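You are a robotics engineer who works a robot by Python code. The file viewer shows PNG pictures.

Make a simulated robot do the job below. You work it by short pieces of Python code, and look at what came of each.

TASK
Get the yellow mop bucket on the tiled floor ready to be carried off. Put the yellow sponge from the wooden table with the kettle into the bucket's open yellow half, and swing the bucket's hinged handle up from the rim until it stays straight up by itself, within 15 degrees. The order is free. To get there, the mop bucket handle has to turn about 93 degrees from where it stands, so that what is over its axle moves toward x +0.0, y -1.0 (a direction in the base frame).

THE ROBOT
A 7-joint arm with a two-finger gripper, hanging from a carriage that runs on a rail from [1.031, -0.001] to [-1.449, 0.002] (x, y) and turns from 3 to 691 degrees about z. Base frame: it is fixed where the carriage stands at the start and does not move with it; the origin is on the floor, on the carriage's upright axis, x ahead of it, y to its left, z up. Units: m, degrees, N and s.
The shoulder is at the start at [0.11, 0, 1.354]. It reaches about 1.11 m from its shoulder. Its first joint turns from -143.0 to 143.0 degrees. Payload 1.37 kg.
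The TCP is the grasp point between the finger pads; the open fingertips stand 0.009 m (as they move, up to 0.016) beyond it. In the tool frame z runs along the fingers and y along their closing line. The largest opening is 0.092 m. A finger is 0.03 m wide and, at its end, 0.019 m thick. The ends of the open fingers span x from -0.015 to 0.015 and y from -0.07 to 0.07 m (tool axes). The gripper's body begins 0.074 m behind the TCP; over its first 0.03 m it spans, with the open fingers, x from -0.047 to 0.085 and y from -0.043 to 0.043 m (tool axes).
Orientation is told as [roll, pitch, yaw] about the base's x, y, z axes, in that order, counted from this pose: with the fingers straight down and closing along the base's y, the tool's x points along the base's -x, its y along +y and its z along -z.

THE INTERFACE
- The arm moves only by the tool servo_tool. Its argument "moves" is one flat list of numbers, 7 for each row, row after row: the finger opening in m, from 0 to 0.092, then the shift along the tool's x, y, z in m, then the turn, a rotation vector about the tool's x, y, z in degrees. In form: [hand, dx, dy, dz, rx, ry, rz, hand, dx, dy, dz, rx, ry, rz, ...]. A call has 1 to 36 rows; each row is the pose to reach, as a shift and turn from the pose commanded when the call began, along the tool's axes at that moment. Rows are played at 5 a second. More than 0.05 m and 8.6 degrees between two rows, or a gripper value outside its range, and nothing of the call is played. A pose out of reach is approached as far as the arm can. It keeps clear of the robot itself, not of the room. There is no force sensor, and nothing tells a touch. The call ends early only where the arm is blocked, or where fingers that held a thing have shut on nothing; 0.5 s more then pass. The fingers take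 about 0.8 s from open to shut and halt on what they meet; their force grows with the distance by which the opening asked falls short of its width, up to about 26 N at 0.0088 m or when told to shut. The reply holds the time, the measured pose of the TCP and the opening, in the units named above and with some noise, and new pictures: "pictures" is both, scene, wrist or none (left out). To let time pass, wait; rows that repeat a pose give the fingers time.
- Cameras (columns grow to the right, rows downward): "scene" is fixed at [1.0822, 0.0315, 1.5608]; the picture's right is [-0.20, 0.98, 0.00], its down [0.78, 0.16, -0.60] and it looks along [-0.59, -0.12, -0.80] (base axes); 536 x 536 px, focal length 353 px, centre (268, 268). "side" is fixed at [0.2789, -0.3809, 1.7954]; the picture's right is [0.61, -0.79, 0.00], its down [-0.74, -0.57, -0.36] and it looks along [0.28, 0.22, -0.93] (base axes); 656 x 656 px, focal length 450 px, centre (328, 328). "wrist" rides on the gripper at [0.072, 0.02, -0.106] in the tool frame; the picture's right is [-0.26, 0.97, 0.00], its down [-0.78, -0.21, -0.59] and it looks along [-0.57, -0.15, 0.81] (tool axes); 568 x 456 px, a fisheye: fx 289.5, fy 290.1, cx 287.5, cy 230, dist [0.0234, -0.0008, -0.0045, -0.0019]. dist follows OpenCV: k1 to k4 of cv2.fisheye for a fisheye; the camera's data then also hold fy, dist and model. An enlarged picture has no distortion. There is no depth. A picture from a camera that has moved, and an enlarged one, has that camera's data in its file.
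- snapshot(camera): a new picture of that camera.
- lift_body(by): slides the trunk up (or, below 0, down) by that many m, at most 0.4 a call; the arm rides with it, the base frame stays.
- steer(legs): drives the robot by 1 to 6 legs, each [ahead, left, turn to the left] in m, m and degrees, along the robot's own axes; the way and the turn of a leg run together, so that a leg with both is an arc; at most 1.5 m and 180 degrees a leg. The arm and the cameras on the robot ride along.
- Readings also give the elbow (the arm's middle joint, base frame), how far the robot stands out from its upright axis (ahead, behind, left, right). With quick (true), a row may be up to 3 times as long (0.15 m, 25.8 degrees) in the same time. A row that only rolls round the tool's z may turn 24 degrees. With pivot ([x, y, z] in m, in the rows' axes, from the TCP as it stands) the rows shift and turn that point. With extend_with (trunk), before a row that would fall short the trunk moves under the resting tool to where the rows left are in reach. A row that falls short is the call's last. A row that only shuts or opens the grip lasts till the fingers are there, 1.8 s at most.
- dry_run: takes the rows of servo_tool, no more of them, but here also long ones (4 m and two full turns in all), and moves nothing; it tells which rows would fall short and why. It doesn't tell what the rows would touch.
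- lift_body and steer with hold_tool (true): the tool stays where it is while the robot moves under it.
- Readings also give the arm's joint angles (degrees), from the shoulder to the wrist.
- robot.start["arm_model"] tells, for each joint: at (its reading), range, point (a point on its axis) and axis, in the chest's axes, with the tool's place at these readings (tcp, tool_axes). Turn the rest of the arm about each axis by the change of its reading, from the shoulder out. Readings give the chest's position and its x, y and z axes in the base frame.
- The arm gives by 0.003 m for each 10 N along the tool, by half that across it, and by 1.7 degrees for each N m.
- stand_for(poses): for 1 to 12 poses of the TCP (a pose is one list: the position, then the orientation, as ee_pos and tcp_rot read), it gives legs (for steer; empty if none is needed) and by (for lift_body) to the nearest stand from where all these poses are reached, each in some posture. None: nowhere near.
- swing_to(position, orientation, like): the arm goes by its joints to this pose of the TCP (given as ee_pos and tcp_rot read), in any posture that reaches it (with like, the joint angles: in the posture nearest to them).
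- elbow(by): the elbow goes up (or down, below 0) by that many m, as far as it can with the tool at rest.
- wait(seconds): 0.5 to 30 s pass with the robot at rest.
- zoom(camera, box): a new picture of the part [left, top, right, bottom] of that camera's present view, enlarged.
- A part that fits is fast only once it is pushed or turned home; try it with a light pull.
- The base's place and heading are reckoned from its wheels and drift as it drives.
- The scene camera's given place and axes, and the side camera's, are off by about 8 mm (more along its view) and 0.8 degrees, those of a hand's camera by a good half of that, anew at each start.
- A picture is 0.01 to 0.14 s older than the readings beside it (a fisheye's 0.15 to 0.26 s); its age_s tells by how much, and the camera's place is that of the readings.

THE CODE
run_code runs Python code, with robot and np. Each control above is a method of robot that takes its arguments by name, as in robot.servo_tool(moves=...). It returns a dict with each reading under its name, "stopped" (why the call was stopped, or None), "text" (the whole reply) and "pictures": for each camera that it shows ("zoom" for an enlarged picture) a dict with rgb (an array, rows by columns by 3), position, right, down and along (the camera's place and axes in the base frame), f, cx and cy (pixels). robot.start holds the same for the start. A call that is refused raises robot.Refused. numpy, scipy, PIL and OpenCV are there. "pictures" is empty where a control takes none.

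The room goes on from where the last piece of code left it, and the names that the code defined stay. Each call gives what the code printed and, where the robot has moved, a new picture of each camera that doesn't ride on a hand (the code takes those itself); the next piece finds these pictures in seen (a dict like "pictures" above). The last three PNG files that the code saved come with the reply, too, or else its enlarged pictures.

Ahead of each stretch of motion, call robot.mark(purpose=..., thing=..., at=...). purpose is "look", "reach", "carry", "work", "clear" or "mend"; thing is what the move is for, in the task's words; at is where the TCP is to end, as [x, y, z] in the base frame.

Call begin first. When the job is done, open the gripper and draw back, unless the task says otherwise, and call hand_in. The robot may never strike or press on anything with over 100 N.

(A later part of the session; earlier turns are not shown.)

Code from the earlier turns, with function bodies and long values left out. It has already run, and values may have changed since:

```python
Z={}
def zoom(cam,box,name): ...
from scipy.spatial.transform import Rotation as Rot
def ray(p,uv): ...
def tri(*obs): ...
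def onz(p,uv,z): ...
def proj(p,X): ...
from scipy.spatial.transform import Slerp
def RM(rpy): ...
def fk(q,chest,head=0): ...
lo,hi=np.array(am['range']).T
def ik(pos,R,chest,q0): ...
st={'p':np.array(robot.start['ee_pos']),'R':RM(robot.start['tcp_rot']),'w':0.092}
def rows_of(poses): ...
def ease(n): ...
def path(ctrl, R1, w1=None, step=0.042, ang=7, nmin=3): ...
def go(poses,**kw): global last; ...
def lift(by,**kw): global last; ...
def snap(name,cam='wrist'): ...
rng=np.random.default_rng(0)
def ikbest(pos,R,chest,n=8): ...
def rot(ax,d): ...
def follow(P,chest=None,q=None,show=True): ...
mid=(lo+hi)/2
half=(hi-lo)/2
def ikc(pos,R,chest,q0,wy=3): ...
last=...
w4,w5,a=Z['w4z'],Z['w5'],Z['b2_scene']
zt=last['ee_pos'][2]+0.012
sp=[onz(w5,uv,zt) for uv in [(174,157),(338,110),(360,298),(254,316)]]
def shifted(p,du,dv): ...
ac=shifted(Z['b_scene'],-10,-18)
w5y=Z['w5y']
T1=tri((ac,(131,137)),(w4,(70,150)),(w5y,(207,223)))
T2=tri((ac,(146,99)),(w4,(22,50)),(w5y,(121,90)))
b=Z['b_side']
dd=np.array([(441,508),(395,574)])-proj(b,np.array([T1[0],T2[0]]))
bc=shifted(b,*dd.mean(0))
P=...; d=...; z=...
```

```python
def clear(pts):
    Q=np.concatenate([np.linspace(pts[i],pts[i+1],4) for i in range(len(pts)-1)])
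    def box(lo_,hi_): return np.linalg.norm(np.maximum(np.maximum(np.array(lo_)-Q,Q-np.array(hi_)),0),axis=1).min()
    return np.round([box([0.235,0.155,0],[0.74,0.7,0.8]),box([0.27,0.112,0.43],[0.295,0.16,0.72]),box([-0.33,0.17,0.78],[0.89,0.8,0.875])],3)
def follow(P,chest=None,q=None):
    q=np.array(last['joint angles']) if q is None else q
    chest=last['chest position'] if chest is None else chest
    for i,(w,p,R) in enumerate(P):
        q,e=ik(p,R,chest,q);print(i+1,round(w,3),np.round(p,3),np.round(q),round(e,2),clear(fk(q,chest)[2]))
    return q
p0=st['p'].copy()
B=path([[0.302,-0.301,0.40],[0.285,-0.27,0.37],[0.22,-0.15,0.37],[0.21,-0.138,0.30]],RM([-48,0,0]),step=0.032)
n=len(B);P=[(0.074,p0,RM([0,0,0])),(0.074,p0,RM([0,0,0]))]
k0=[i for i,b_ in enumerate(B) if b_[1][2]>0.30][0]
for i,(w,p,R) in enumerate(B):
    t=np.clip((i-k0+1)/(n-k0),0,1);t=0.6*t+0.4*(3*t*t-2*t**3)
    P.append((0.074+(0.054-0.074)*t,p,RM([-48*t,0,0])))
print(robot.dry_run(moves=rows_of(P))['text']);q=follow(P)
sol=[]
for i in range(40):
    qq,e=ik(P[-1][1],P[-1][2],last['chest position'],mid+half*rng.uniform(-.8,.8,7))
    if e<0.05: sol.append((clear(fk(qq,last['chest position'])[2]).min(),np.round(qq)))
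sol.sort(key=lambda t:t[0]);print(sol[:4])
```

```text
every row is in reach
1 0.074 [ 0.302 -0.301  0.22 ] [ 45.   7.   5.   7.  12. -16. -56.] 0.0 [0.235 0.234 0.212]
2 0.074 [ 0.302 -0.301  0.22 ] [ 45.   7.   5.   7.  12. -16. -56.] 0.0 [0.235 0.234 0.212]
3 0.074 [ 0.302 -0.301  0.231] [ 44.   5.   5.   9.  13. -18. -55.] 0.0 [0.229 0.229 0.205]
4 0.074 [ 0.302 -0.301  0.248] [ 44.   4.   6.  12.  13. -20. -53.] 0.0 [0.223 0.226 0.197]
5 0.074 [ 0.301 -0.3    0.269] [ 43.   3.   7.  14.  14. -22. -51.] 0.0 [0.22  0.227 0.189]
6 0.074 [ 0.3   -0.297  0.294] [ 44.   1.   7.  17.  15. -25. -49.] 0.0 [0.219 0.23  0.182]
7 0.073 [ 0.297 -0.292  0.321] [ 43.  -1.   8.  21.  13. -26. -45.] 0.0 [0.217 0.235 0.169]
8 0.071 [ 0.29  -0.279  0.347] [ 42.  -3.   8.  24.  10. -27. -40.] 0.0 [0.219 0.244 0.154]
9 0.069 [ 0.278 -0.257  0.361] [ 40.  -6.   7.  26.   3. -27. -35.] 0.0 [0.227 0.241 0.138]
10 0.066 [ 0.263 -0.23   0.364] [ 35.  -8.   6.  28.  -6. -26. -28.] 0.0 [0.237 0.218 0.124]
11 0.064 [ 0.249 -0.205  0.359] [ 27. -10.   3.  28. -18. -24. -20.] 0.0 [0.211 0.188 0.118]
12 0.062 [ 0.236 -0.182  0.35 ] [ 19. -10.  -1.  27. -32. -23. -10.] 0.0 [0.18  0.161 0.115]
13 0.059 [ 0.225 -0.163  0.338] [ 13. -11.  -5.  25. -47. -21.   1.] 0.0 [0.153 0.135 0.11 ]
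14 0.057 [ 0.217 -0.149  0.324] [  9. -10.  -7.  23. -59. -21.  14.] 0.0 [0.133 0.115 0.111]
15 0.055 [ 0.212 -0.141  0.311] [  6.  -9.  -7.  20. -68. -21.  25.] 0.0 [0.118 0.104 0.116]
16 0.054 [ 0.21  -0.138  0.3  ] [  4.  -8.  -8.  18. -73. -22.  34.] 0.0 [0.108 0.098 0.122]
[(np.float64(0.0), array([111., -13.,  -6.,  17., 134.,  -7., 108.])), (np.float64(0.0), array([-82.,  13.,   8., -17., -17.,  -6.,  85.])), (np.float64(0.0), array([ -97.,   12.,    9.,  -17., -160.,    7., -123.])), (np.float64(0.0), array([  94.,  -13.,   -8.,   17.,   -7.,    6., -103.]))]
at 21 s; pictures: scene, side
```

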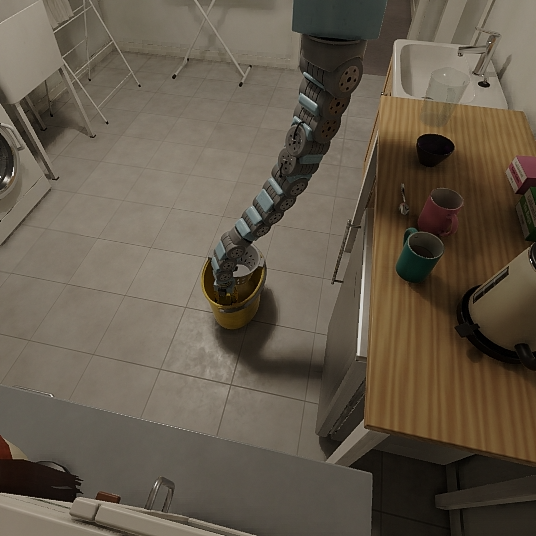

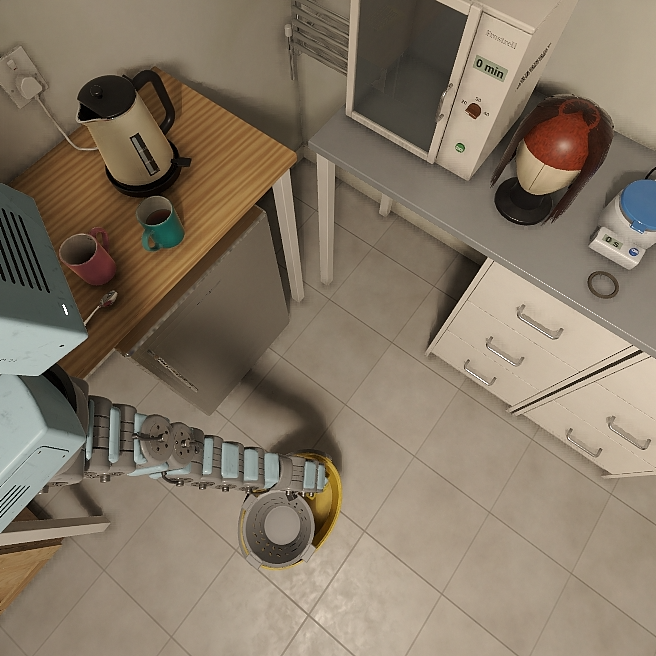

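```python
B=path([[0.302,-0.301,0.34],[0.30,-0.295,0.37],[0.255,-0.215,0.35]],RM([-24,0,0]),step=0.034)
n=len(B);P=[(0.074,p0,RM([0,0,0]))]
k0=[i for i,b_ in enumerate(B) if b_[1][2]>0.29][0]
for i,(w,p,R) in enumerate(B):
    t=np.clip((i-k0+1)/(n-k0),0,1);t=0.6*t+0.4*(3*t*t-2*t**3)
    P.append((0.074+(0.064-0.074)*t,p,RM([-24*t,0,0])))
d=robot.dry_run(moves=rows_of(P))['text'];print(d);follow(P)
if 'every row' in d:
    robot.mark(purpose='clear',thing='yellow sponge',at=[0.255,-0.215,0.35])
    r=go(P);snap('w7');print(clear(fk(r['joint angles'],r['chest position'])[2]))
    zoom('scene',[185,230,285,335],'b5_scene');zoom('side',[225,440,360,580],'b5_side')
```

```text
every row is in reach
1 0.074 [ 0.302 -0.301  0.22 ] [ 45.   7.   5.   7.  12. -16. -56.] 0.0 [0.235 0.234 0.212]
2 0.074 [ 0.302 -0.301  0.233] [ 44.   5.   5.   9.  13. -18. -54.] 0.0 [0.228 0.228 0.204]
3 0.074 [ 0.302 -0.301  0.253] [ 43.   4.   6.  12.  13. -20. -52.] 0.0 [0.222 0.226 0.195]
4 0.074 [ 0.301 -0.3    0.28 ] [ 43.   2.   7.  16.  14. -23. -50.] 0.0 [0.219 0.228 0.186]
5 0.073 [ 0.3   -0.297  0.309] [ 43.  -0.   7.  19.  13. -25. -46.] 0.0 [0.217 0.232 0.174]
6 0.071 [ 0.295 -0.288  0.338] [ 42.  -2.   8.  23.  10. -27. -41.] 0.0 [0.218 0.239 0.16 ]
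7 0.069 [ 0.284 -0.267  0.354] [ 40.  -5.   7.  25.   4. -27. -36.] 0.0 [0.223 0.243 0.144]
8 0.067 [ 0.271 -0.244  0.355] [ 36.  -7.   6.  27.  -3. -26. -31.] 0.0 [0.233 0.226 0.131]
9 0.065 [ 0.261 -0.226  0.353] [ 32.  -8.   4.  27. -11. -24. -25.] 0.0 [0.228 0.207 0.123]
10 0.064 [ 0.255 -0.215  0.35 ] [ 28.  -9.   3.  27. -17. -24. -21.] 0.0 [0.215 0.192 0.12 ]
time_s: 24.0
ee_pos: [0.2546, -0.2172, 0.3503]
tcp_rot: [-24.2, -0.2, 0.1]
width: 0.0645
joint angles: [34.0, -8.7, 0.0, 26.5, -21.5, -22.4, -28.0]
elbow: [0.0809, 0.0212, 0.6503]
joints allow a turn about the tool's z of: [350.0, -290.0]
trunk travel left (down, up): [-0.216, 0.365]
robot x, y, heading: [0.0018, -0.001, -0.0]
stands out: [0.331, 0.14, 0.149, 0.268]
chest position: [-0.0003, -0.0003, 1.1388]
chest axes: [[1.0, 0.0, 0.0001], [0.0, 1.0, -0.0001], [-0.0001, 0.0001, 1.0]]
[0.199 0.183 0.103]
b5_scene (536, 536, 3) {'position': array([1.0822, 0.0315, 1.5608]), 'right': array([-0.2029,  0.9792,  0.    ]), 'down': array([ 0.7808,  0.1618, -0.6035]), 'along': array([-0.5909, -0.1224, -0.7974]), 'f': 1801.5, 'cx': 436.5, 'cy': 194.0, 'age_s': 0.066}
b5_side (656, 656, 3) {'position': array([ 0.2789, -0.3809,  1.7954]), 'right': array([ 0.6116, -0.7912,  0.    ]), 'down': array([-0.7391, -0.5713, -0.357 ]), 'along': array([ 0.2824,  0.2183, -0.9341]), 'f': 2108.7, 'cx': 494.3, 'cy': -524.8, 'age_s': 0.074}
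at 24 s; pictures: scene, side, w7.png, b5_scene.png, b5_side.png
```

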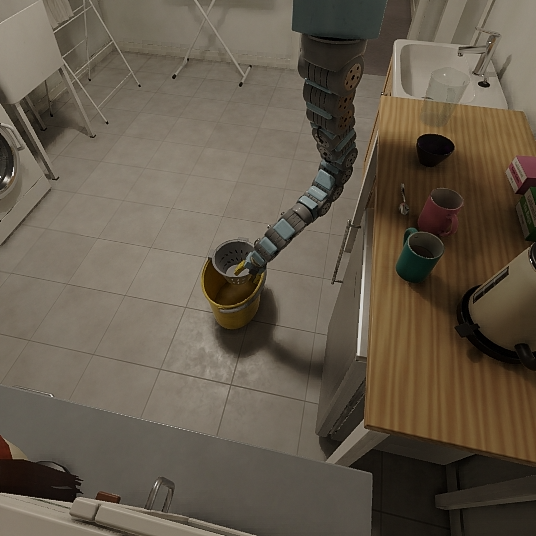

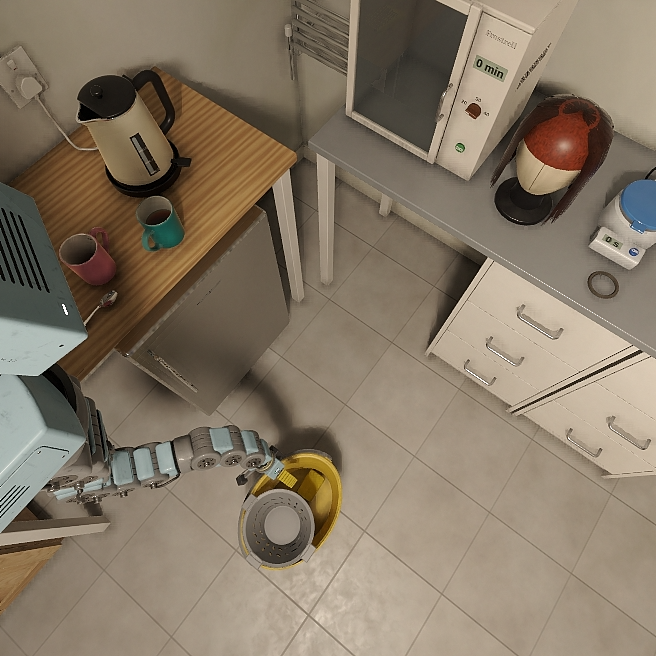

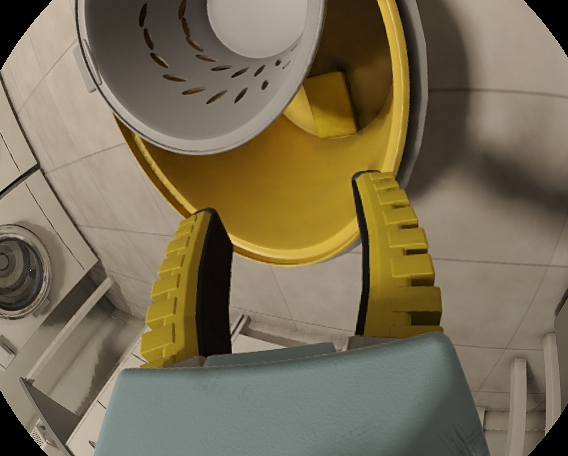

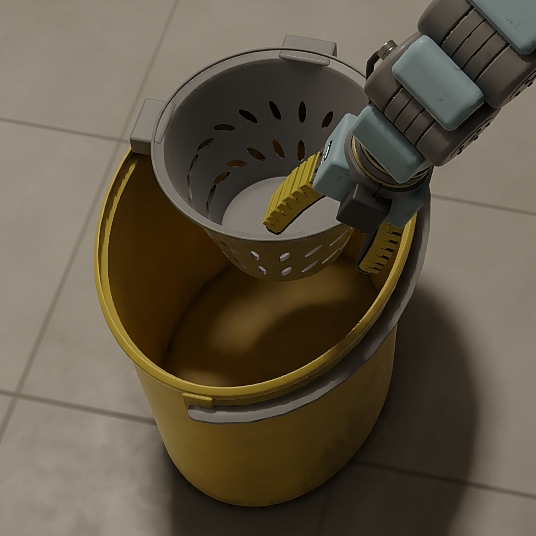

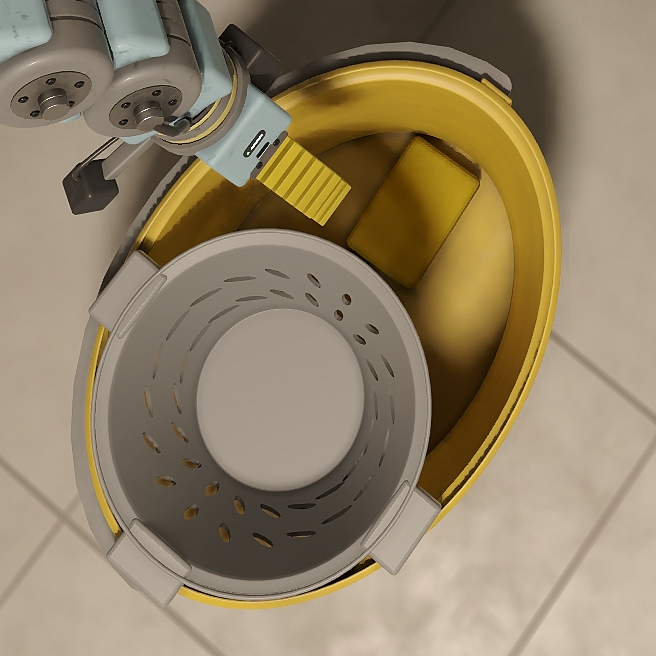

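```python
Pprev=P;qs=np.array([45.2,6.7,4.6,6.5,11.8,-15.6,-56.3]);ch=last['chest position']
def jac(q,ch):
    p,R,_=fk(q,ch);J=np.zeros((6,7))
    for i in range(7):
        d=np.zeros(7);d[i]=1e-3;p2,R2,_=fk(q+d,ch);J[:,i]=np.r_[p2-p,Rot.from_matrix(R2@R.T).as_rotvec()]/1e-3
    return p,R,J
def sim(P,q,W,ch,sub=4):
    q=np.array(q,float);out=[];p0,R0_,_=fk(q,ch)
    for w,p1,R1 in P:
        sl=Slerp([0,1],Rot.from_matrix([R0_,R1]))
        for t in np.arange(1,sub+1)/sub:
            for it in range(2):
                p,R,J=jac(q,ch);e=np.r_[p0+(p1-p0)*t-p,Rot.from_matrix(sl(t).as_matrix()@R.T).as_rotvec()]
                q=np.clip(q+np.linalg.pinv(J/W,rcond=1e-4)@e/W,lo,hi)
        p0,R0_=np.array(p1),R1;out.append(q.copy())
    return out
for W in ([1,1,1,1,1,1,1],[1,3**.5,2**.5,2,1,3**.5,1],[1,3,2,4,1,3,1],[2,3,2,4,1,3,1]):
    print(np.round(W,1),np.round(sim(Pprev,qs,np.array(W,float),ch)[-1],1))
w7=Z['w7']
for z in (0.23,0.24,0.25,0.26): print(z,[onz(w7,uv,z)[:2] for uv in [(417,0),(427,50),(428,100),(421,150)]])
for z in (0.26,0.265,0.27,0.275): print('rim',z,[onz(w7,uv,z)[:2] for uv in [(396,0),(408,50),(410,100),(404,150)]])
for z in (0.24,0.25,0.26): print('side',z,[onz(bc,uv,z)[:2] for uv in [(280,78),(215,125),(165,183),(127,235)]])
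zoom('wrist',[330,0,480,200],'w7z');zoom('wrist',[220,190,380,310],'w7y')
```

```text
[1 1 1 1 1 1 1] [ 33.3  -8.7  -0.   26.6 -21.5 -22.7 -27.4]
[1.  1.7 1.4 2.  1.  1.7 1. ] [ 31.4  -8.7   1.   26.6 -20.2 -23.  -25. ]
[1 3 2 4 1 3 1] [ 26.6  -8.8   3.6  26.7 -16.4 -23.8 -18.8]
[2 3 2 4 1 3 1] [ 33.9  -8.6  -0.3  26.6 -22.  -22.6 -28.2]
0.23 [array([ 0.1665, -0.1553]), array([ 0.2005, -0.1543]), array([ 0.2355, -0.1573]), array([ 0.2739, -0.1649])]
0.24 [array([ 0.1672, -0.1554]), array([ 0.1996, -0.1544]), array([ 0.2329, -0.1573]), array([ 0.2695, -0.1645])]
0.25 [array([ 0.1679, -0.1555]), array([ 0.1987, -0.1546]), array([ 0.2303, -0.1573]), array([ 0.2651, -0.1642])]
0.26 [array([ 0.1686, -0.1556]), array([ 0.1978, -0.1547]), array([ 0.2277, -0.1573]), array([ 0.2606, -0.1638])]
rim 0.26 [array([ 0.1674, -0.1671]), array([ 0.1971, -0.1656]), array([ 0.2273, -0.1683]), array([ 0.2605, -0.175 ])]
rim 0.265 [array([ 0.1678, -0.1668]), array([ 0.1966, -0.1653]), array([ 0.226, -0.168]), array([ 0.2583, -0.1745])]
rim 0.27 [array([ 0.1682, -0.1665]), array([ 0.1962, -0.1651]), array([ 0.2247, -0.1677]), array([ 0.2561, -0.174 ])]
rim 0.275 [array([ 0.1686, -0.1662]), array([ 0.1958, -0.1649]), array([ 0.2235, -0.1673]), array([ 0.2539, -0.1735])]
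side 0.24 [array([ 0.2971, -0.1694]), array([ 0.2442, -0.1536]), array([ 0.193 , -0.1512]), array([ 0.1508, -0.1529])]
side 0.25 [array([ 0.297 , -0.1708]), array([ 0.2444, -0.1551]), array([ 0.1936, -0.1527]), array([ 0.1517, -0.1543])]
side 0.26 [array([ 0.2968, -0.1721]), array([ 0.2446, -0.1565]), array([ 0.1941, -0.1542]), array([ 0.1525, -0.1558])]
w7z (568, 568, 3) {'position': array([ 0.1814, -0.1572,  0.4392]), 'right': array([ 0.2597,  0.881 , -0.3953]), 'down': array([0.777 , 0.0524, 0.6273]), 'along': array([ 0.5734, -0.4701, -0.6709]), 'f': 499.1, 'cx': -13.2, 'cy': 620.0, 'age_s': 0.172}
w7y (568, 568, 3) {'position': array([ 0.1814, -0.1572,  0.4392]), 'right': array([ 0.2597,  0.881 , -0.3953]), 'down': array([0.777 , 0.0524, 0.6273]), 'along': array([ 0.5734, -0.4701, -0.6709]), 'f': 977.2, 'cx': 237.3, 'cy': 211.1, 'age_s': 0.172}
at 24 s; pictures: w7z.png, w7y.png
```

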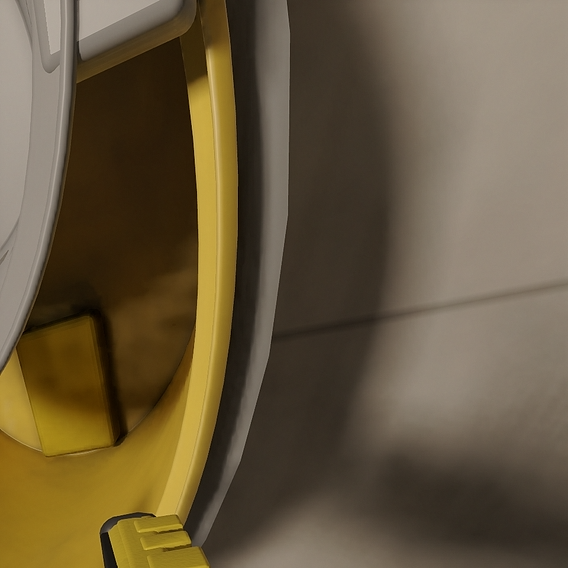

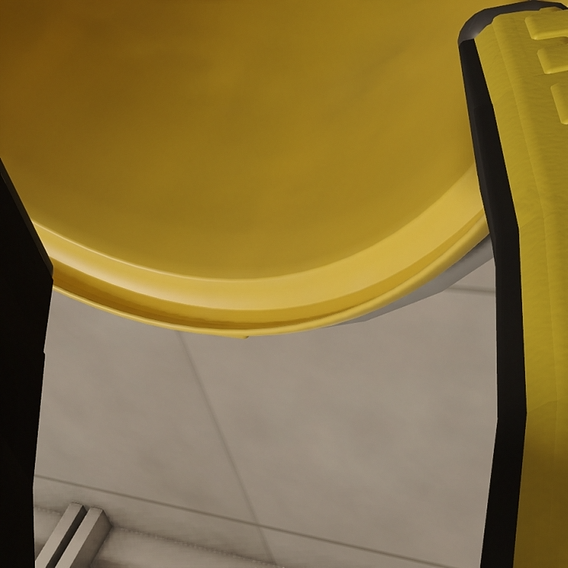

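```python
W=np.ones(7)
def show(P,q=None,ch=None):
    q=last['joint angles'] if q is None else q;ch=last['chest position'] if ch is None else ch
    Q=sim(P,q,W,ch)
    for (w,p,R),q in zip(P,Q):
        pp,_,pts=fk(q,ch);print(round(w,3),np.round(p,3),np.round(q),round(np.linalg.norm(pp-p),3),clear(pts))
    return Q[-1]
for rpy in ([-55,0,0],[-55,0,10],[-62,0,15]):
    print(rpy)
    P=path([[0.225,-0.14,0.33],[0.208,-0.128,0.27]],RM(rpy),0.056,step=0.03,ang=6)
    P+=[(0.056,np.array([0.208,-0.14,0.252]),RM(rpy)),(0.056,np.array([0.208,-0.165,0.245]),RM(rpy))]
    show(P)
```

```text
[-55, 0, 0]
0.063 [ 0.251 -0.205  0.347] [ 32.  -9.  -2.  26. -29. -21. -25.] 0.0 [0.183 0.166 0.094]
0.062 [ 0.244 -0.188  0.341] [ 30. -10.  -5.  25. -41. -19. -19.] 0.0 [0.159 0.142 0.078]
0.061 [ 0.235 -0.169  0.33 ] [ 30. -10.  -9.  23. -58. -17.  -8.] 0.0 [0.13  0.118 0.059]
0.059 [ 0.226 -0.151  0.315] [ 30. -10. -10.  20. -77. -16.  11.] 0.0 [0.106 0.099 0.054]
0.058 [ 0.217 -0.138  0.297] [ 25.  -8. -10.  17. -91. -17.  31.] 0.0 [0.094 0.087 0.072]
0.057 [ 0.211 -0.131  0.281] [ 21.  -6.  -9.  13. -97. -20.  46.] 0.0 [0.085 0.082 0.093]
0.056 [ 0.208 -0.128  0.27 ] [ 18.  -5.  -9.  10. -99. -21.  56.] 0.0 [0.08  0.08  0.107]
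0.056 [ 0.208 -0.14   0.252] [ 18.  -3.  -8.   7. -99. -21.  62.] 0.0 [0.087 0.083 0.124]
0.056 [ 0.208 -0.165  0.245] [ 19.  -2.  -6.   6. -98. -21.  64.] 0.0 [0.104 0.096 0.135]
[-55, 0, 10]
0.063 [ 0.252 -0.206  0.348] [ 32.  -9.  -2.  26. -27. -22. -26.] 0.0 [0.187 0.17  0.096]
0.062 [ 0.246 -0.193  0.343] [ 30. -10.  -4.  26. -36. -20. -22.] 0.0 [0.17  0.153 0.083]
0.061 [ 0.238 -0.176  0.335] [ 30. -10.  -7.  24. -49. -17. -16.] 0.0 [0.148 0.135 0.065]
0.06 [ 0.23  -0.159  0.323] [ 32. -10.  -9.  22. -66. -14.  -4.] 0.0 [0.126 0.12  0.049]
0.059 [ 0.222 -0.145  0.309] [ 32. -10.  -9.  19. -86. -13.  16.] 0.0 [0.116 0.11  0.051]
0.058 [ 0.216 -0.136  0.293] [ 25.  -9.  -8.  16. -98. -16.  35.] 0.0 [0.111 0.11  0.073]
0.057 [ 0.211 -0.13   0.279] [  20.   -7.   -8.   13. -103.  -18.   48.] 0.0 [0.107 0.112 0.094]
0.056 [ 0.208 -0.128  0.27 ] [  17.   -6.   -8.   11. -106.  -20.   56.] 0.0 [0.106 0.114 0.106]
0.056 [ 0.208 -0.14   0.252] [  16.   -4.   -7.    8. -106.  -20.   62.] 0.0 [0.113 0.118 0.123]
0.056 [ 0.208 -0.165  0.245] [  16.   -3.   -5.    7. -105.  -19.   65.] 0.0 [0.131 0.128 0.134]
[-62, 0, 15]
0.064 [ 0.252 -0.209  0.348] [ 32.  -9.  -1.  26. -26. -22. -26.] 0.0 [0.189 0.173 0.097]
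0.063 [ 0.248 -0.199  0.345] [ 31. -10.  -3.  26. -33. -20. -23.] 0.0 [0.176 0.159 0.088]
0.062 [ 0.243 -0.186  0.34 ] [ 30. -10.  -5.  25. -43. -18. -19.] 0.0 [0.159 0.144 0.073]
0.061 [ 0.237 -0.173  0.333] [ 32. -11.  -7.  23. -57. -15. -11.] 0.0 [0.139 0.13  0.056]
0.06 [ 0.23  -0.159  0.323] [ 34. -11.  -9.  21. -76. -12.   4.] 0.0 [0.124 0.12  0.044]
0.059 [ 0.224 -0.148  0.312] [ 30. -10.  -8.  19. -94. -13.  25.] 0.0 [0.12  0.116 0.057]
0.058 [ 0.218 -0.139  0.299] [  22.   -9.   -8.   16. -103.  -16.   41.] 0.0 [0.116 0.118 0.081]
0.057 [ 0.213 -0.133  0.287] [  16.   -7.   -8.   12. -108.  -19.   54.] 0.0 [0.114 0.121 0.101]
0.056 [ 0.21  -0.13   0.277] [  13.   -5.   -8.    9. -111.  -22.   63.] 0.0 [0.114 0.126 0.116]
0.056 [ 0.208 -0.128  0.27 ] [  11.   -3.   -7.    6. -112.  -23.   71.] 0.0 [0.114 0.13  0.125]
0.056 [ 0.208 -0.14   0.252] [  10.   -3.   -6.    5. -112.  -23.   74.] 0.015 [0.124 0.136 0.134]
0.056 [ 0.208 -0.165  0.245] [   6.    5.   -5.   -7. -112.  -25.   99.] 0.021 [0.118 0.11  0.154]
at 24 s; pictures: none, as the robot has not moved
```

```python
Y0,Z0,RH,XH=-0.302,0.25,0.143,0.218
def hpos(phi): return np.array([XH,Y0+RH*np.cos(np.radians(phi)),Z0+RH*np.sin(np.radians(phi))])
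def lifting(tilt=55,yaw=0):
    P=[]
    for phi in [0,5,12,20,28,36,44,52,60,68,76,83,88,90]:
        ro=-np.interp(phi,[0,20,45,90],[tilt,tilt-4,41,0]);R=RM([ro,0,yaw*np.interp(phi,[0,36],[1,0])])
        w=np.interp(phi,[12,36],[0.056,0.022]);off=(w-0.02)/2
        P.append((w,hpos(phi)-R@[0,off,-0.002],R))
    return P
pre=np.array([XH,-0.135,0.275])
q_now=np.array(last['joint angles'])
for like in ([0,-5,-5,11,-75,-24,55],[-15,-5,-2,11,-55,-25,55]):
    qq,e=ik(pre,RM([-55,0,5]),ch,np.array(like,float));print('====',np.round(qq),e)
    for t in np.linspace(0,1,7):
        p,R,pts=fk(q_now+(qq-q_now)*t,ch);print('  swing',p,R[:,2],clear(pts))
    P=[(0.056,np.array([XH,-0.155,0.26]),RM([-55,0,2])),(0.056,np.array([XH,-0.174,0.252]),RM([-55,0,0]))]+lifting()
    P+=[(0.06,hpos(90)+[0,0,0.04],RM([0,0,0])),(0.06,hpos(90)+[0,0,0.08],RM([0,0,0]))]
    show(P,qq)
```

```text
==== [ -5.  -5.  -7.  12. -79. -23.  52.] 3.565003055185669e-05
  swing [ 0.2526 -0.2162  0.3486] [ 0.0027 -0.4093 -0.9124] [0.199 0.183 0.103]
  swing [ 0.2304 -0.203   0.3197] [-0.1063 -0.4515 -0.8859] [0.187 0.165 0.114]
  swing [ 0.213  -0.1918  0.3   ] [-0.1783 -0.5199 -0.8354] [0.171 0.145 0.124]
  swing [ 0.2026 -0.1819  0.288 ] [-0.201  -0.6065 -0.7693] [0.149 0.125 0.131]
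  swing [ 0.2004 -0.1713  0.2813] [-0.1663 -0.6973 -0.6972] [0.126 0.107 0.137]
  swing [ 0.2062 -0.1568  0.2777] [-0.0731 -0.774  -0.629 ] [0.109 0.091 0.141]
  swing [ 0.218 -0.135  0.275] [ 0.0714 -0.816  -0.5736] [0.094 0.094 0.143]
0.056 [ 0.218 -0.155  0.26 ] [ -3.  -3.  -5.  10. -77. -23.  57.] 0.0 [0.104 0.092 0.148]
0.056 [ 0.218 -0.174  0.252] [ -1.  -2.  -4.   9. -76. -22.  59.] 0.0 [0.113 0.097 0.153]
0.056 [ 0.218 -0.171  0.264] [ -1.  -3.  -4.  11. -76. -23.  54.] 0.0 [0.113 0.096 0.15 ]
0.056 [ 0.218 -0.172  0.276] [  0.  -5.  -5.  13. -74. -23.  48.] 0.0 [0.117 0.1   0.148]
0.056 [ 0.218 -0.175  0.293] [  1.  -6.  -5.  16. -72. -23.  40.] 0.0 [0.124 0.106 0.145]
0.045 [ 0.218 -0.177  0.307] [  2.  -7.  -5.  18. -69. -22.  34.] 0.0 [0.13  0.111 0.141]
0.033 [ 0.218 -0.182  0.321] [  4.  -9.  -4.  20. -64. -22.  25.] 0.0 [0.142 0.122 0.137]
0.022 [ 0.218 -0.188  0.333] [  6. -10.  -3.  22. -57. -22.  17.] 0.0 [0.156 0.135 0.137]
0.022 [ 0.218 -0.201  0.348] [  8. -10.  -1.  25. -47. -22.  10.] 0.0 [0.176 0.155 0.142]
0.022 [ 0.218 -0.216  0.362] [ 14. -11.   4.  27. -29. -24.   0.] 0.0 [0.211 0.189 0.148]
0.022 [ 0.218 -0.232  0.373] [ 23. -11.  11.  28.  -9. -25.  -7.] 0.0 [0.251 0.228 0.141]
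0.022 [ 0.218 -0.25   0.381] [ 33. -10.  18.  29.  11. -25. -14.] 0.0 [0.263 0.268 0.134]
0.022 [ 0.218 -0.269  0.387] [ 40.  -8.  21.  28.  27. -26. -23.] 0.0 [0.25  0.302 0.137]
0.022 [ 0.218 -0.286  0.39 ] [ 43.  -6.  23.  27.  37. -27. -30.] 0.0 [0.242 0.29  0.146]
0.022 [ 0.218 -0.298  0.391] [ 44.  -5.  23.  25.  43. -28. -36.] 0.0 [0.238 0.282 0.155]
0.022 [ 0.218 -0.303  0.391] [ 45.  -4.  23.  25.  45. -28. -38.] 0.0 [0.237 0.279 0.158]
0.06 [ 0.218 -0.302  0.433] [ 52.  -4.  25.  28.  49. -31. -36.] 0.0 [0.235 0.278 0.155]
0.06 [ 0.218 -0.302  0.473] [ 59.  -3.  26.  30.  52. -33. -34.] 0.0 [0.232 0.275 0.155]
==== [-22.  -4.  -5.  13. -63. -26.  54.] 5.2857900053720504e-05
  swing [ 0.2526 -0.2162  0.3486] [ 0.0027 -0.4093 -0.9124] [0.199 0.183 0.103]
  swing [ 0.2413 -0.1918  0.3176] [-0.0866 -0.4267 -0.9002] [0.187 0.163 0.121]
  swing [ 0.2287 -0.1729  0.2954] [-0.1515 -0.4812 -0.8634] [0.17  0.141 0.136]
  swing [ 0.2179 -0.1598  0.2814] [-0.1767 -0.5644 -0.8064] [0.146 0.12  0.149]
  swing [ 0.2116 -0.1509  0.2743] [-0.1503 -0.6615 -0.7347] [0.125 0.098 0.16 ]
  swing [ 0.2116 -0.1438  0.2727] [-0.0667 -0.7528 -0.6548] [0.107 0.087 0.167]
  swing [ 0.218 -0.135  0.275] [ 0.0714 -0.816  -0.5736] [0.097 0.095 0.171]
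0.056 [ 0.218 -0.155  0.26 ] [-19.  -3.  -3.  11. -61. -25.  58.] 0.0 [0.107 0.093 0.169]
0.056 [ 0.218 -0.174  0.252] [-18.  -2.  -2.   9. -60. -24.  60.] 0.0 [0.118 0.099 0.171]
0.056 [ 0.218 -0.171  0.264] [-18.  -3.  -2.  11. -59. -25.  56.] 0.0 [0.118 0.099 0.174]
0.056 [ 0.218 -0.172  0.276] [-17.  -5.  -2.  14. -58. -25.  51.] 0.0 [0.123 0.103 0.179]
0.056 [ 0.218 -0.175  0.293] [-17.  -6.  -2.  16. -56. -26.  44.] 0.0 [0.13  0.109 0.185]
0.045 [ 0.218 -0.177  0.307] [-16.  -7.  -2.  19. -54. -26.  39.] 0.0 [0.137 0.116 0.189]
0.033 [ 0.218 -0.182  0.321] [-15.  -9.  -1.  21. -50. -26.  33.] 0.0 [0.151 0.128 0.192]
0.022 [ 0.218 -0.188  0.333] [-13. -10.   0.  23. -44. -26.  28.] 0.0 [0.167 0.142 0.193]
0.022 [ 0.218 -0.201  0.348] [ -9. -11.   3.  25. -36. -27.  23.] 0.0 [0.189 0.162 0.193]
0.022 [ 0.218 -0.216  0.362] [ -0. -12.  10.  27. -19. -26.  16.] 0.0 [0.227 0.197 0.184]
0.022 [ 0.218 -0.232  0.373] [ 12. -12.  18.  28.   1. -26.   9.] 0.0 [0.269 0.237 0.168]
0.022 [ 0.218 -0.25   0.381] [ 22. -11.  24.  28.  21. -24.   2.] 0.0 [0.277 0.28  0.156]
0.022 [ 0.218 -0.269  0.387] [ 28.  -9.  29.  27.  38. -23.  -8.] 0.0 [0.265 0.324 0.155]
0.022 [ 0.218 -0.286  0.39 ] [ 30.  -8.  31.  25.  51. -24. -18.] 0.0 [0.258 0.314 0.157]
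0.022 [ 0.218 -0.298  0.391] [ 31.  -6.  31.  24.  58. -24. -26.] 0.0 [0.253 0.306 0.161]
0.022 [ 0.218 -0.303  0.391] [ 31.  -6.  30.  23.  60. -25. -29.] 0.0 [0.251 0.302 0.162]
0.06 [ 0.218 -0.302  0.433] [ 38.  -6.  34.  26.  65. -26. -26.] 0.0 [0.246 0.3   0.159]
0.06 [ 0.218 -0.302  0.473] [ 47.  -5.  36.  28.  70. -28. -25.] 0.013 [0.241 0.294 0.158]
at 24 s; pictures: none, as the robot has not moved
```

```python
th=np.linspace(0,2*np.pi,240)
rimpts=np.concatenate([np.c_[0.195+0.184*np.cos(th),Y0+0.131*np.sin(th),0*th+0.274],np.c_[0.195+0.198*np.cos(th),Y0+0.148*np.sin(th),0*th+0.252],np.c_[0.13+0.111*np.cos(th),Y0+0.111*np.sin(th),0*th+0.292],[[0.155,-0.172,0.29],[0.105,-0.172,0.29]]])
def fingerpts(p,R,w):
    return np.array([p+R@[x,s*(w/2+t),z] for x in(-.015,0,.015) for s in(-1,1) for t in(0,.021) for z in (0.014,0,-0.02,-0.04,-0.07)])
def fclear(p,R,w): return round(np.linalg.norm(fingerpts(p,R,w)[:,None]-rimpts[None],axis=2).min(),3)
for pre,rpy,like in (([0.22,-0.125,0.305],[-48,0,0],[-12,-7,-3,18,-55,-25,35]),([0.22,-0.115,0.295],[-46,0,0],[-15,-7,-3,18,-55,-25,35]),([0.22,-0.12,0.285],[-48,0,0],[-20,-7,-3,16,-50,-25,45])):
    qq,e=ik(np.array(pre),RM(rpy),ch,np.array(like,float));print('====',np.round(qq),e)
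    for t in np.linspace(0,1,9):
        p,R,pts=fk(q_now+(qq-q_now)*t,ch);print('  swing',p,R[:,2],clear(pts),fclear(p,R,0.064))
    P=[(0.058,np.array([XH,-0.135,0.275]),RM([-52,0,0])),(0.056,np.array([XH,-0.155,0.258]),RM([-54,0,0])),(0.056,np.array([XH,-0.174,0.252]),RM([-55,0,0]))]
    show(P,qq)
```

```text
==== [-15.  -7.  -6.  19. -60. -26.  38.] 3.330896956612379e-05
  swing [ 0.2526 -0.2162  0.3486] [ 0.0027 -0.4093 -0.9124] [0.199 0.183 0.103] 0.04
  swing [ 0.2478 -0.1988  0.3343] [-0.0448 -0.421  -0.9059] [0.19  0.169 0.112] 0.031
  swing [ 0.242  -0.1834  0.3228] [-0.0848 -0.446  -0.891 ] [0.18  0.154 0.12 ] 0.026
  swing [ 0.2359 -0.17    0.3141] [-0.1137 -0.483  -0.8682] [0.166 0.14  0.129] 0.028
  swing [ 0.2301 -0.1586  0.3079] [-0.1284 -0.5299 -0.8383] [0.15  0.125 0.137] 0.031
  swing [ 0.2252 -0.1489  0.3042] [-0.1259 -0.5835 -0.8023] [0.135 0.11  0.144] 0.032
  swing [ 0.2217 -0.1405  0.3027] [-0.1043 -0.6399 -0.7613] [0.122 0.095 0.151] 0.036
  swing [ 0.2199 -0.1327  0.303 ] [-0.0623 -0.6948 -0.7165] [0.109 0.086 0.158] 0.04
  swing [ 0.22  -0.125  0.305] [-0.     -0.7431 -0.6691] [0.097 0.087 0.165] 0.045
0.058 [ 0.218 -0.135  0.275] [-14.  -5.  -5.  14. -63. -25.  50.] 0.0 [0.094 0.084 0.162]
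0.056 [ 0.218 -0.155  0.258] [-14.  -3.  -4.  11. -64. -24.  57.] 0.0 [0.106 0.089 0.163]
0.056 [ 0.218 -0.174  0.252] [-14.  -2.  -2.   9. -64. -23.  60.] 0.0 [0.117 0.099 0.166]
==== [-16.  -7.  -6.  19. -58. -26.  39.] 2.6301171104607833e-05
  swing [ 0.2526 -0.2162  0.3486] [ 0.0027 -0.4093 -0.9124] [0.199 0.183 0.103] 0.04
  swing [ 0.2493 -0.1976  0.3334] [-0.0414 -0.4175 -0.9077] [0.191 0.169 0.112] 0.031
  swing [ 0.2446 -0.1808  0.3209] [-0.0789 -0.4388 -0.8951] [0.18  0.154 0.121] 0.026
  swing [ 0.2392 -0.1659  0.311 ] [-0.1064 -0.4721 -0.8751] [0.165 0.139 0.13 ] 0.031
  swing [ 0.2336 -0.1529  0.3036] [-0.1207 -0.5154 -0.8484] [0.149 0.124 0.138] 0.033
  swing [ 0.2285 -0.1418  0.2985] [-0.1189 -0.5657 -0.816 ] [0.134 0.108 0.147] 0.03
  swing [ 0.2243 -0.1321  0.2956] [-0.0988 -0.6194 -0.7788] [0.121 0.093 0.154] 0.03
  swing [ 0.2214 -0.1234  0.2945] [-0.0593 -0.6722 -0.738 ] [0.106 0.084 0.161] 0.035
  swing [ 0.22  -0.115  0.295] [-0.     -0.7193 -0.6947] [0.094 0.084 0.167] 0.042
0.058 [ 0.218 -0.135  0.275] [-16.  -5.  -5.  14. -61. -26.  50.] 0.0 [0.095 0.084 0.166]
0.056 [ 0.218 -0.155  0.258] [-16.  -3.  -3.  11. -62. -24.  57.] 0.0 [0.106 0.089 0.166]
0.056 [ 0.218 -0.174  0.252] [-15.  -2.  -2.   9. -62. -24.  60.] 0.0 [0.118 0.099 0.168]
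==== [-21.  -6.  -5.  17. -54. -27.  45.] 2.7233024944659495e-05
  swing [ 0.2526 -0.2162  0.3486] [ 0.0027 -0.4093 -0.9124] [0.199 0.183 0.103] 0.04
  swing [ 0.2499 -0.1958  0.3304] [-0.0451 -0.412  -0.9101] [0.191 0.169 0.115] 0.031
  swing [ 0.2452 -0.1777  0.3154] [-0.0872 -0.4311 -0.8981] [0.18  0.153 0.127] 0.025
  swing [ 0.2393 -0.1623  0.3035] [-0.1191 -0.4655 -0.877 ] [0.166 0.138 0.138] 0.029
  swing [ 0.2331 -0.1497  0.2947] [-0.1364 -0.5127 -0.8477] [0.149 0.123 0.148] 0.025
  swing [ 0.2273 -0.1397  0.2887] [-0.1353 -0.5691 -0.811 ] [0.134 0.106 0.157] 0.02
  swing [ 0.2229 -0.1319  0.2852] [-0.1131 -0.6301 -0.7682] [0.12  0.09  0.166] 0.021
  swing [ 0.2203 -0.1256  0.2841] [-0.0681 -0.6901 -0.7205] [0.105 0.082 0.173] 0.026
  swing [ 0.22  -0.12   0.285] [ 0.     -0.7431 -0.6691] [0.093 0.084 0.179] 0.032
0.058 [ 0.218 -0.135  0.275] [-22.  -5.  -4.  14. -56. -26.  51.] 0.0 [0.096 0.084 0.176]
0.056 [ 0.218 -0.155  0.258] [-21.  -3.  -3.  11. -57. -25.  57.] 0.0 [0.107 0.09  0.173]
0.056 [ 0.218 -0.174  0.252] [-21.  -2.  -2.   9. -57. -24.  60.] 0.0 [0.119 0.099 0.174]
at 24 s; pictures: none, as the robot has not moved
```

```python
pre=[0.215,-0.125,0.302];rpy=[-48,0,8]
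qq,e=ik(np.array(pre),RM(rpy),ch,np.array([-12,-7,-3,18,-57,-25,37.]));print(np.round(qq),e)
ok=True
for t in np.linspace(0,1,9):
    p,R,pts=fk(q_now+(qq-q_now)*t,ch);c=clear(pts);f=fclear(p,R,0.064);print(p,c,f);ok&=(c.min()>0.095 and f>0.018)
if ok:
    robot.mark(purpose='reach',thing='mop bucket handle',at=[0.218,-0.174,0.252])
    r=robot.swing_to(position=pre,orientation=rpy,like=[float(x) for x in qq]);last=r;print(r['text'])
    st['p']=np.array(pre);st['R']=RM(rpy)
    print(clear(fk(r['joint angles'],r['chest position'])[2]))
    snap('w8');zoom('wrist',[200,0,420,260],'w8z');zoom('scene',[195,215,315,335],'b6_scene')
```

```text
[-18.  -8.  -6.  19. -63. -25.  38.] 3.686073223550353e-05
[ 0.2526 -0.2162  0.3486] [0.199 0.183 0.103] 0.04
[ 0.2471 -0.1978  0.3342] [0.19  0.168 0.112] 0.031
[ 0.2404 -0.1817  0.3227] [0.179 0.154 0.12 ] 0.026
[ 0.2335 -0.1682  0.3139] [0.164 0.141 0.129] 0.028
[ 0.2269 -0.1569  0.3076] [0.15  0.127 0.139] 0.032
[ 0.2214 -0.1476  0.3035] [0.139 0.113 0.148] 0.032
[ 0.2175 -0.1397  0.3015] [0.127 0.105 0.157] 0.035
[ 0.2153 -0.1324  0.3011] [0.117 0.106 0.166] 0.038
[ 0.215 -0.125  0.302] [0.115 0.111 0.175] 0.041
time_s: 27.4
ee_pos: [0.2143, -0.1253, 0.3011]
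tcp_rot: [-47.9, -0.2, 7.8]
width: 0.0645
joint angles: [-17.7, -8.2, -6.1, 18.9, -63.0, -24.6, 37.9]
elbow: [0.0286, 0.0326, 0.6314]
trunk travel left (down, up): [-0.216, 0.365]
robot x, y, heading: [0.0018, -0.001, -0.0]
stands out: [0.331, 0.14, 0.135, 0.17]
chest position: [0.0002, -0.0, 1.1392]
chest axes: [[1.0, 0.0, -0.0002], [0.0, 1.0, -0.0001], [0.0002, 0.0001, 1.0]]
[0.116 0.111 0.174]
w8z (568, 568, 3) {'position': array([ 0.1304, -0.0433,  0.3581]), 'right': array([ 0.1727,  0.6765, -0.7159]), 'down': array([0.7303, 0.3997, 0.5539]), 'along': array([ 0.6609, -0.6185, -0.425 ]), 'f': 470.8, 'cx': 227.9, 'cy': 515.4, 'age_s': 0.175}
b6_scene (536, 536, 3) {'position': array([1.0822, 0.0315, 1.5608]), 'right': array([-0.2029,  0.9792,  0.    ]), 'down': array([ 0.7808,  0.1618, -0.6035]), 'along': array([-0.5909, -0.1224, -0.7974]), 'f': 1576.3, 'cx': 326.1, 'cy': 236.7, 'age_s': 0.103}
at 27 s; pictures: scene, side, w8.png, w8z.png, b6_scene.png
```

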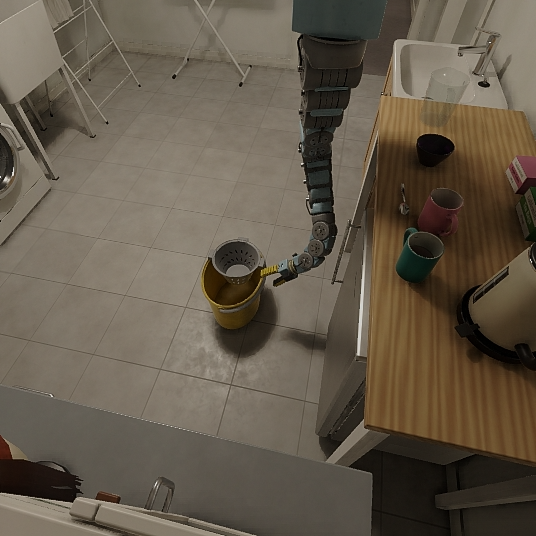

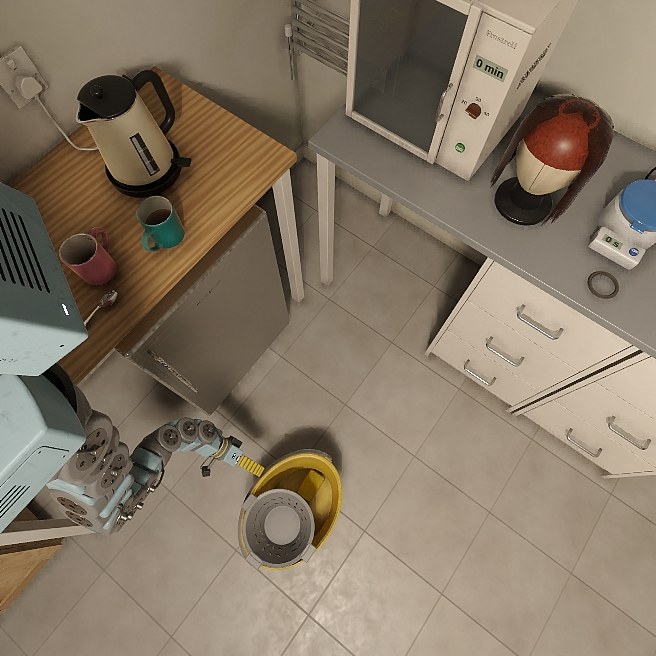

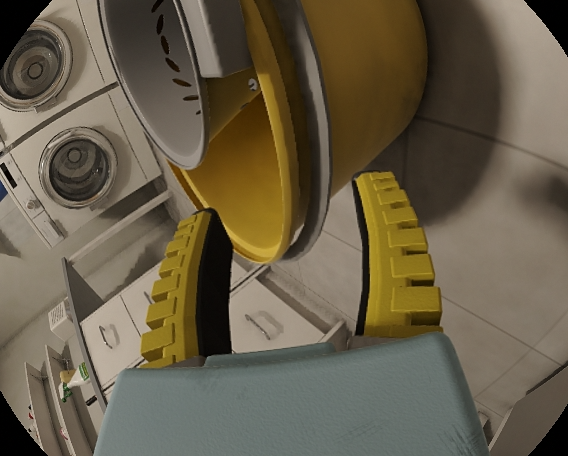

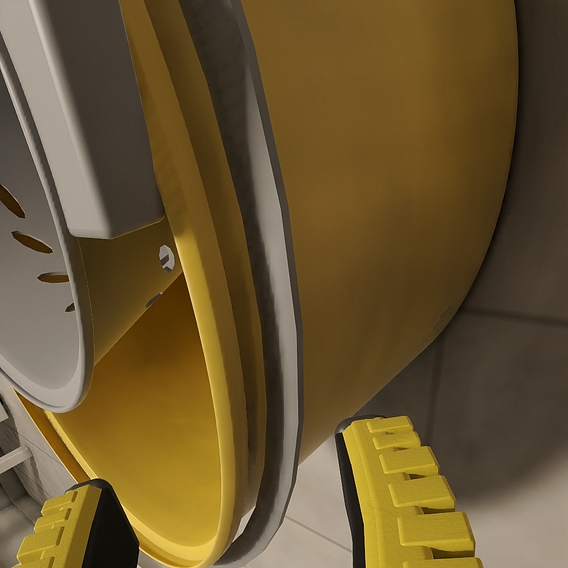

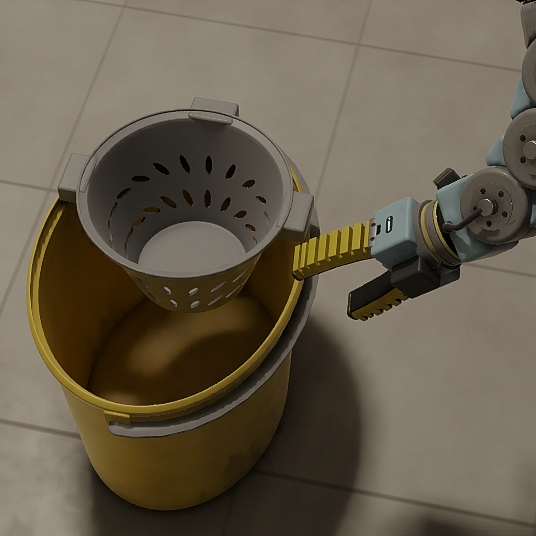

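```python
from scipy.optimize import brentq
def onell(p,uv,a_,b_):
    o,d=ray(p,uv);A=np.array([1/a_,1/b_]);oo=(o[:2]-[0.195,Y0])*A;dd=d[:2]*A
    aa,bb,cc=dd@dd,2*oo@dd,oo@oo-1;return o+d*(-bb-np.sqrt(bb*bb-4*aa*cc))/(2*aa)
w=Z['w8z']
print('handle low edge',[onell(w,uv,0.2,0.1475) for uv in [(257,60),(287,200),(300,300),(304,400)]])
print('handle top edge',[onell(w,uv,0.2,0.1475) for uv in [(248,60),(279,200),(294,300),(298,400)]])
print('handle inner',[onell(w,uv,0.187,0.1365) for uv in [(200,60),(239,200),(258,300),(266,400)]])
print('rim lip',[onell(w,uv,0.187,0.1365) for uv in [(166,60),(210,200),(233,300),(245,400)]])
print('tab +y corner',tri((w,(112,238)),(Z['w7z'],(170,12))))
print('tab +y corner',tri((w,(112,238)),(ac,(413,187))),tri((w,(112,238)),(bc,(137,251))))
print('handle end',tri((Z['w8'],(279,262)),(ac,(189,410))))
zoom('wrist',[270,60,360,160],'w8y');zoom('wrist',[240,200,330,280],'w8x');zoom('scene',[210,295,250,322],'h_scene')
```

```text
handle low edge [array([ 0.1261, -0.1635,  0.2327]), array([ 0.1578, -0.1571,  0.2323]), array([ 0.1868, -0.1546,  0.2324]), array([ 0.2252, -0.1562,  0.2323])]
handle top edge [array([ 0.1257, -0.1636,  0.2359]), array([ 0.1571, -0.1572,  0.2357]), array([ 0.1857, -0.1547,  0.2353]), array([ 0.2233, -0.156 ,  0.236 ])]
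handle inner [array([ 0.1233, -0.1759,  0.2416]), array([ 0.1557, -0.1686,  0.2411]), array([ 0.1849, -0.1657,  0.2412]), array([ 0.2231, -0.1671,  0.2424])]
rim lip [array([ 0.1221, -0.1763,  0.2527]), array([ 0.1531, -0.169 ,  0.2522]), array([ 0.1811, -0.1659,  0.2522]), array([ 0.2173, -0.1665,  0.2536])]
tab +y corner (array([ 0.1545, -0.1779,  0.2825]), [0.0007, 0.0007])
tab +y corner (array([ 0.1533, -0.1727,  0.2862]), [0.0012, 0.0012]) (array([ 0.1525, -0.1714,  0.2862]), [0.0015, 0.0015])
handle end (array([ 0.4013, -0.2923,  0.2384]), [0.0268, 0.0268])
w8y (568, 568, 3) {'position': array([ 0.1304, -0.0433,  0.3581]), 'right': array([ 0.1727,  0.6765, -0.7159]), 'down': array([0.7303, 0.3997, 0.5539]), 'along': array([ 0.6609, -0.6185, -0.425 ]), 'f': 1331.2, 'cx': 137.8, 'cy': 895.5, 'age_s': 0.175}
w8x (568, 568, 3) {'position': array([ 0.1304, -0.0433,  0.3581]), 'right': array([ 0.1727,  0.6765, -0.7159]), 'down': array([0.7303, 0.3997, 0.5539]), 'along': array([ 0.6609, -0.6185, -0.425 ]), 'f': 1795.7, 'cx': 299.8, 'cy': 220.0, 'age_s': 0.175}
h_scene (536, 536, 3) {'position': array([1.0822, 0.0315, 1.5608]), 'right': array([-0.2029,  0.9792,  0.    ]), 'down': array([ 0.7808,  0.1618, -0.6035]), 'along': array([-0.5909, -0.1224, -0.7974]), 'f': 4728.8, 'cx': 777.2, 'cy': -274.7, 'age_s': 0.103}
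at 27 s; pictures: w8y.png, w8x.png, h_scene.png
```

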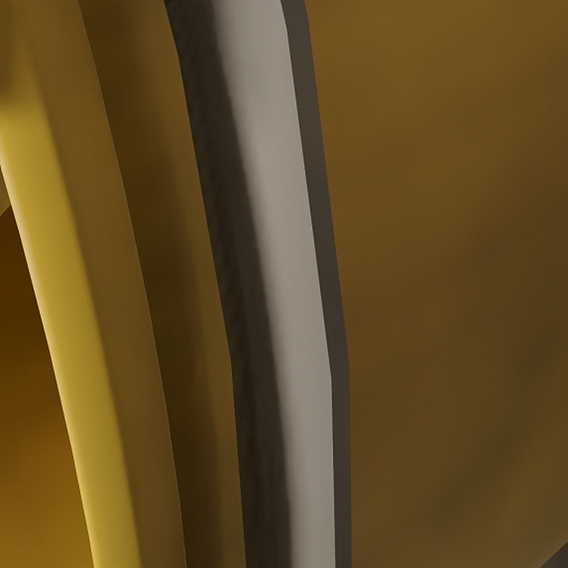

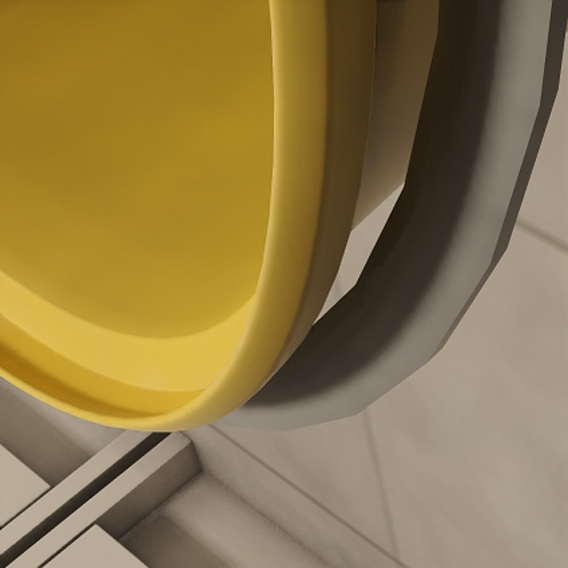

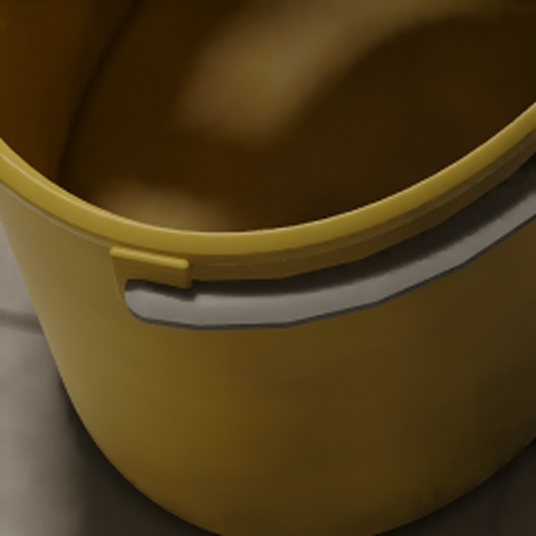

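```python
wx=Z['w8x']
side_out=np.array([onz(bc,uv,0.238) for uv in [(512,85),(505,72),(480,57),(452,47),(415,42),(375,44),(340,53),(280,78),(215,125),(165,183),(127,235)]])
print(side_out[:,:2])
for uv in [(558,92),(508,246),(440,351),(360,412),(290,431)]: print(uv,onell(wx,uv,0.203,0.1475),onz(wx,uv,0.234))
f=zoom('wrist',[335,155,415,235],'tip')
```

```text
[[ 0.3946 -0.3032]
 [ 0.3987 -0.2937]
 [ 0.396  -0.2732]
 [ 0.3892 -0.253 ]
 [ 0.3756 -0.2298]
 [ 0.357  -0.208 ]
 [ 0.3367 -0.1921]
 [ 0.2971 -0.1691]
 [ 0.2442 -0.1533]
 [ 0.1929 -0.1509]
 [ 0.1507 -0.1526]]
(558, 92) [ 0.2709 -0.1652  0.2323] [ 0.269  -0.1635  0.234 ]
(508, 246) [ 0.3044 -0.1778  0.2323] [ 0.302  -0.1759  0.234 ]
code26:5: RuntimeWarning: invalid value encountered in sqrt
  aa,bb,cc=dd@dd,2*oo@dd,oo@oo-1;return o+d*(-bb-np.sqrt(bb*bb-4*aa*cc))/(2*aa)
(440, 351) [nan nan nan] [ 0.3354 -0.1945  0.234 ]
(360, 412) [ 0.3341 -0.1946  0.2515] [ 0.3675 -0.2194  0.234 ]
(290, 431) [ 0.3052 -0.1781  0.2747] [ 0.3904 -0.2438  0.234 ]
tip (568, 568, 3) {'position': array([ 0.1304, -0.0433,  0.3581]), 'right': array([ 0.1727,  0.6765, -0.7159]), 'down': array([0.7303, 0.3997, 0.5539]), 'along': array([ 0.6609, -0.6185, -0.425 ]), 'f': 1805.9, 'cx': -298.7, 'cy': 521.4, 'age_s': 0.175}
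at 27 s; pictures: tip.png
```

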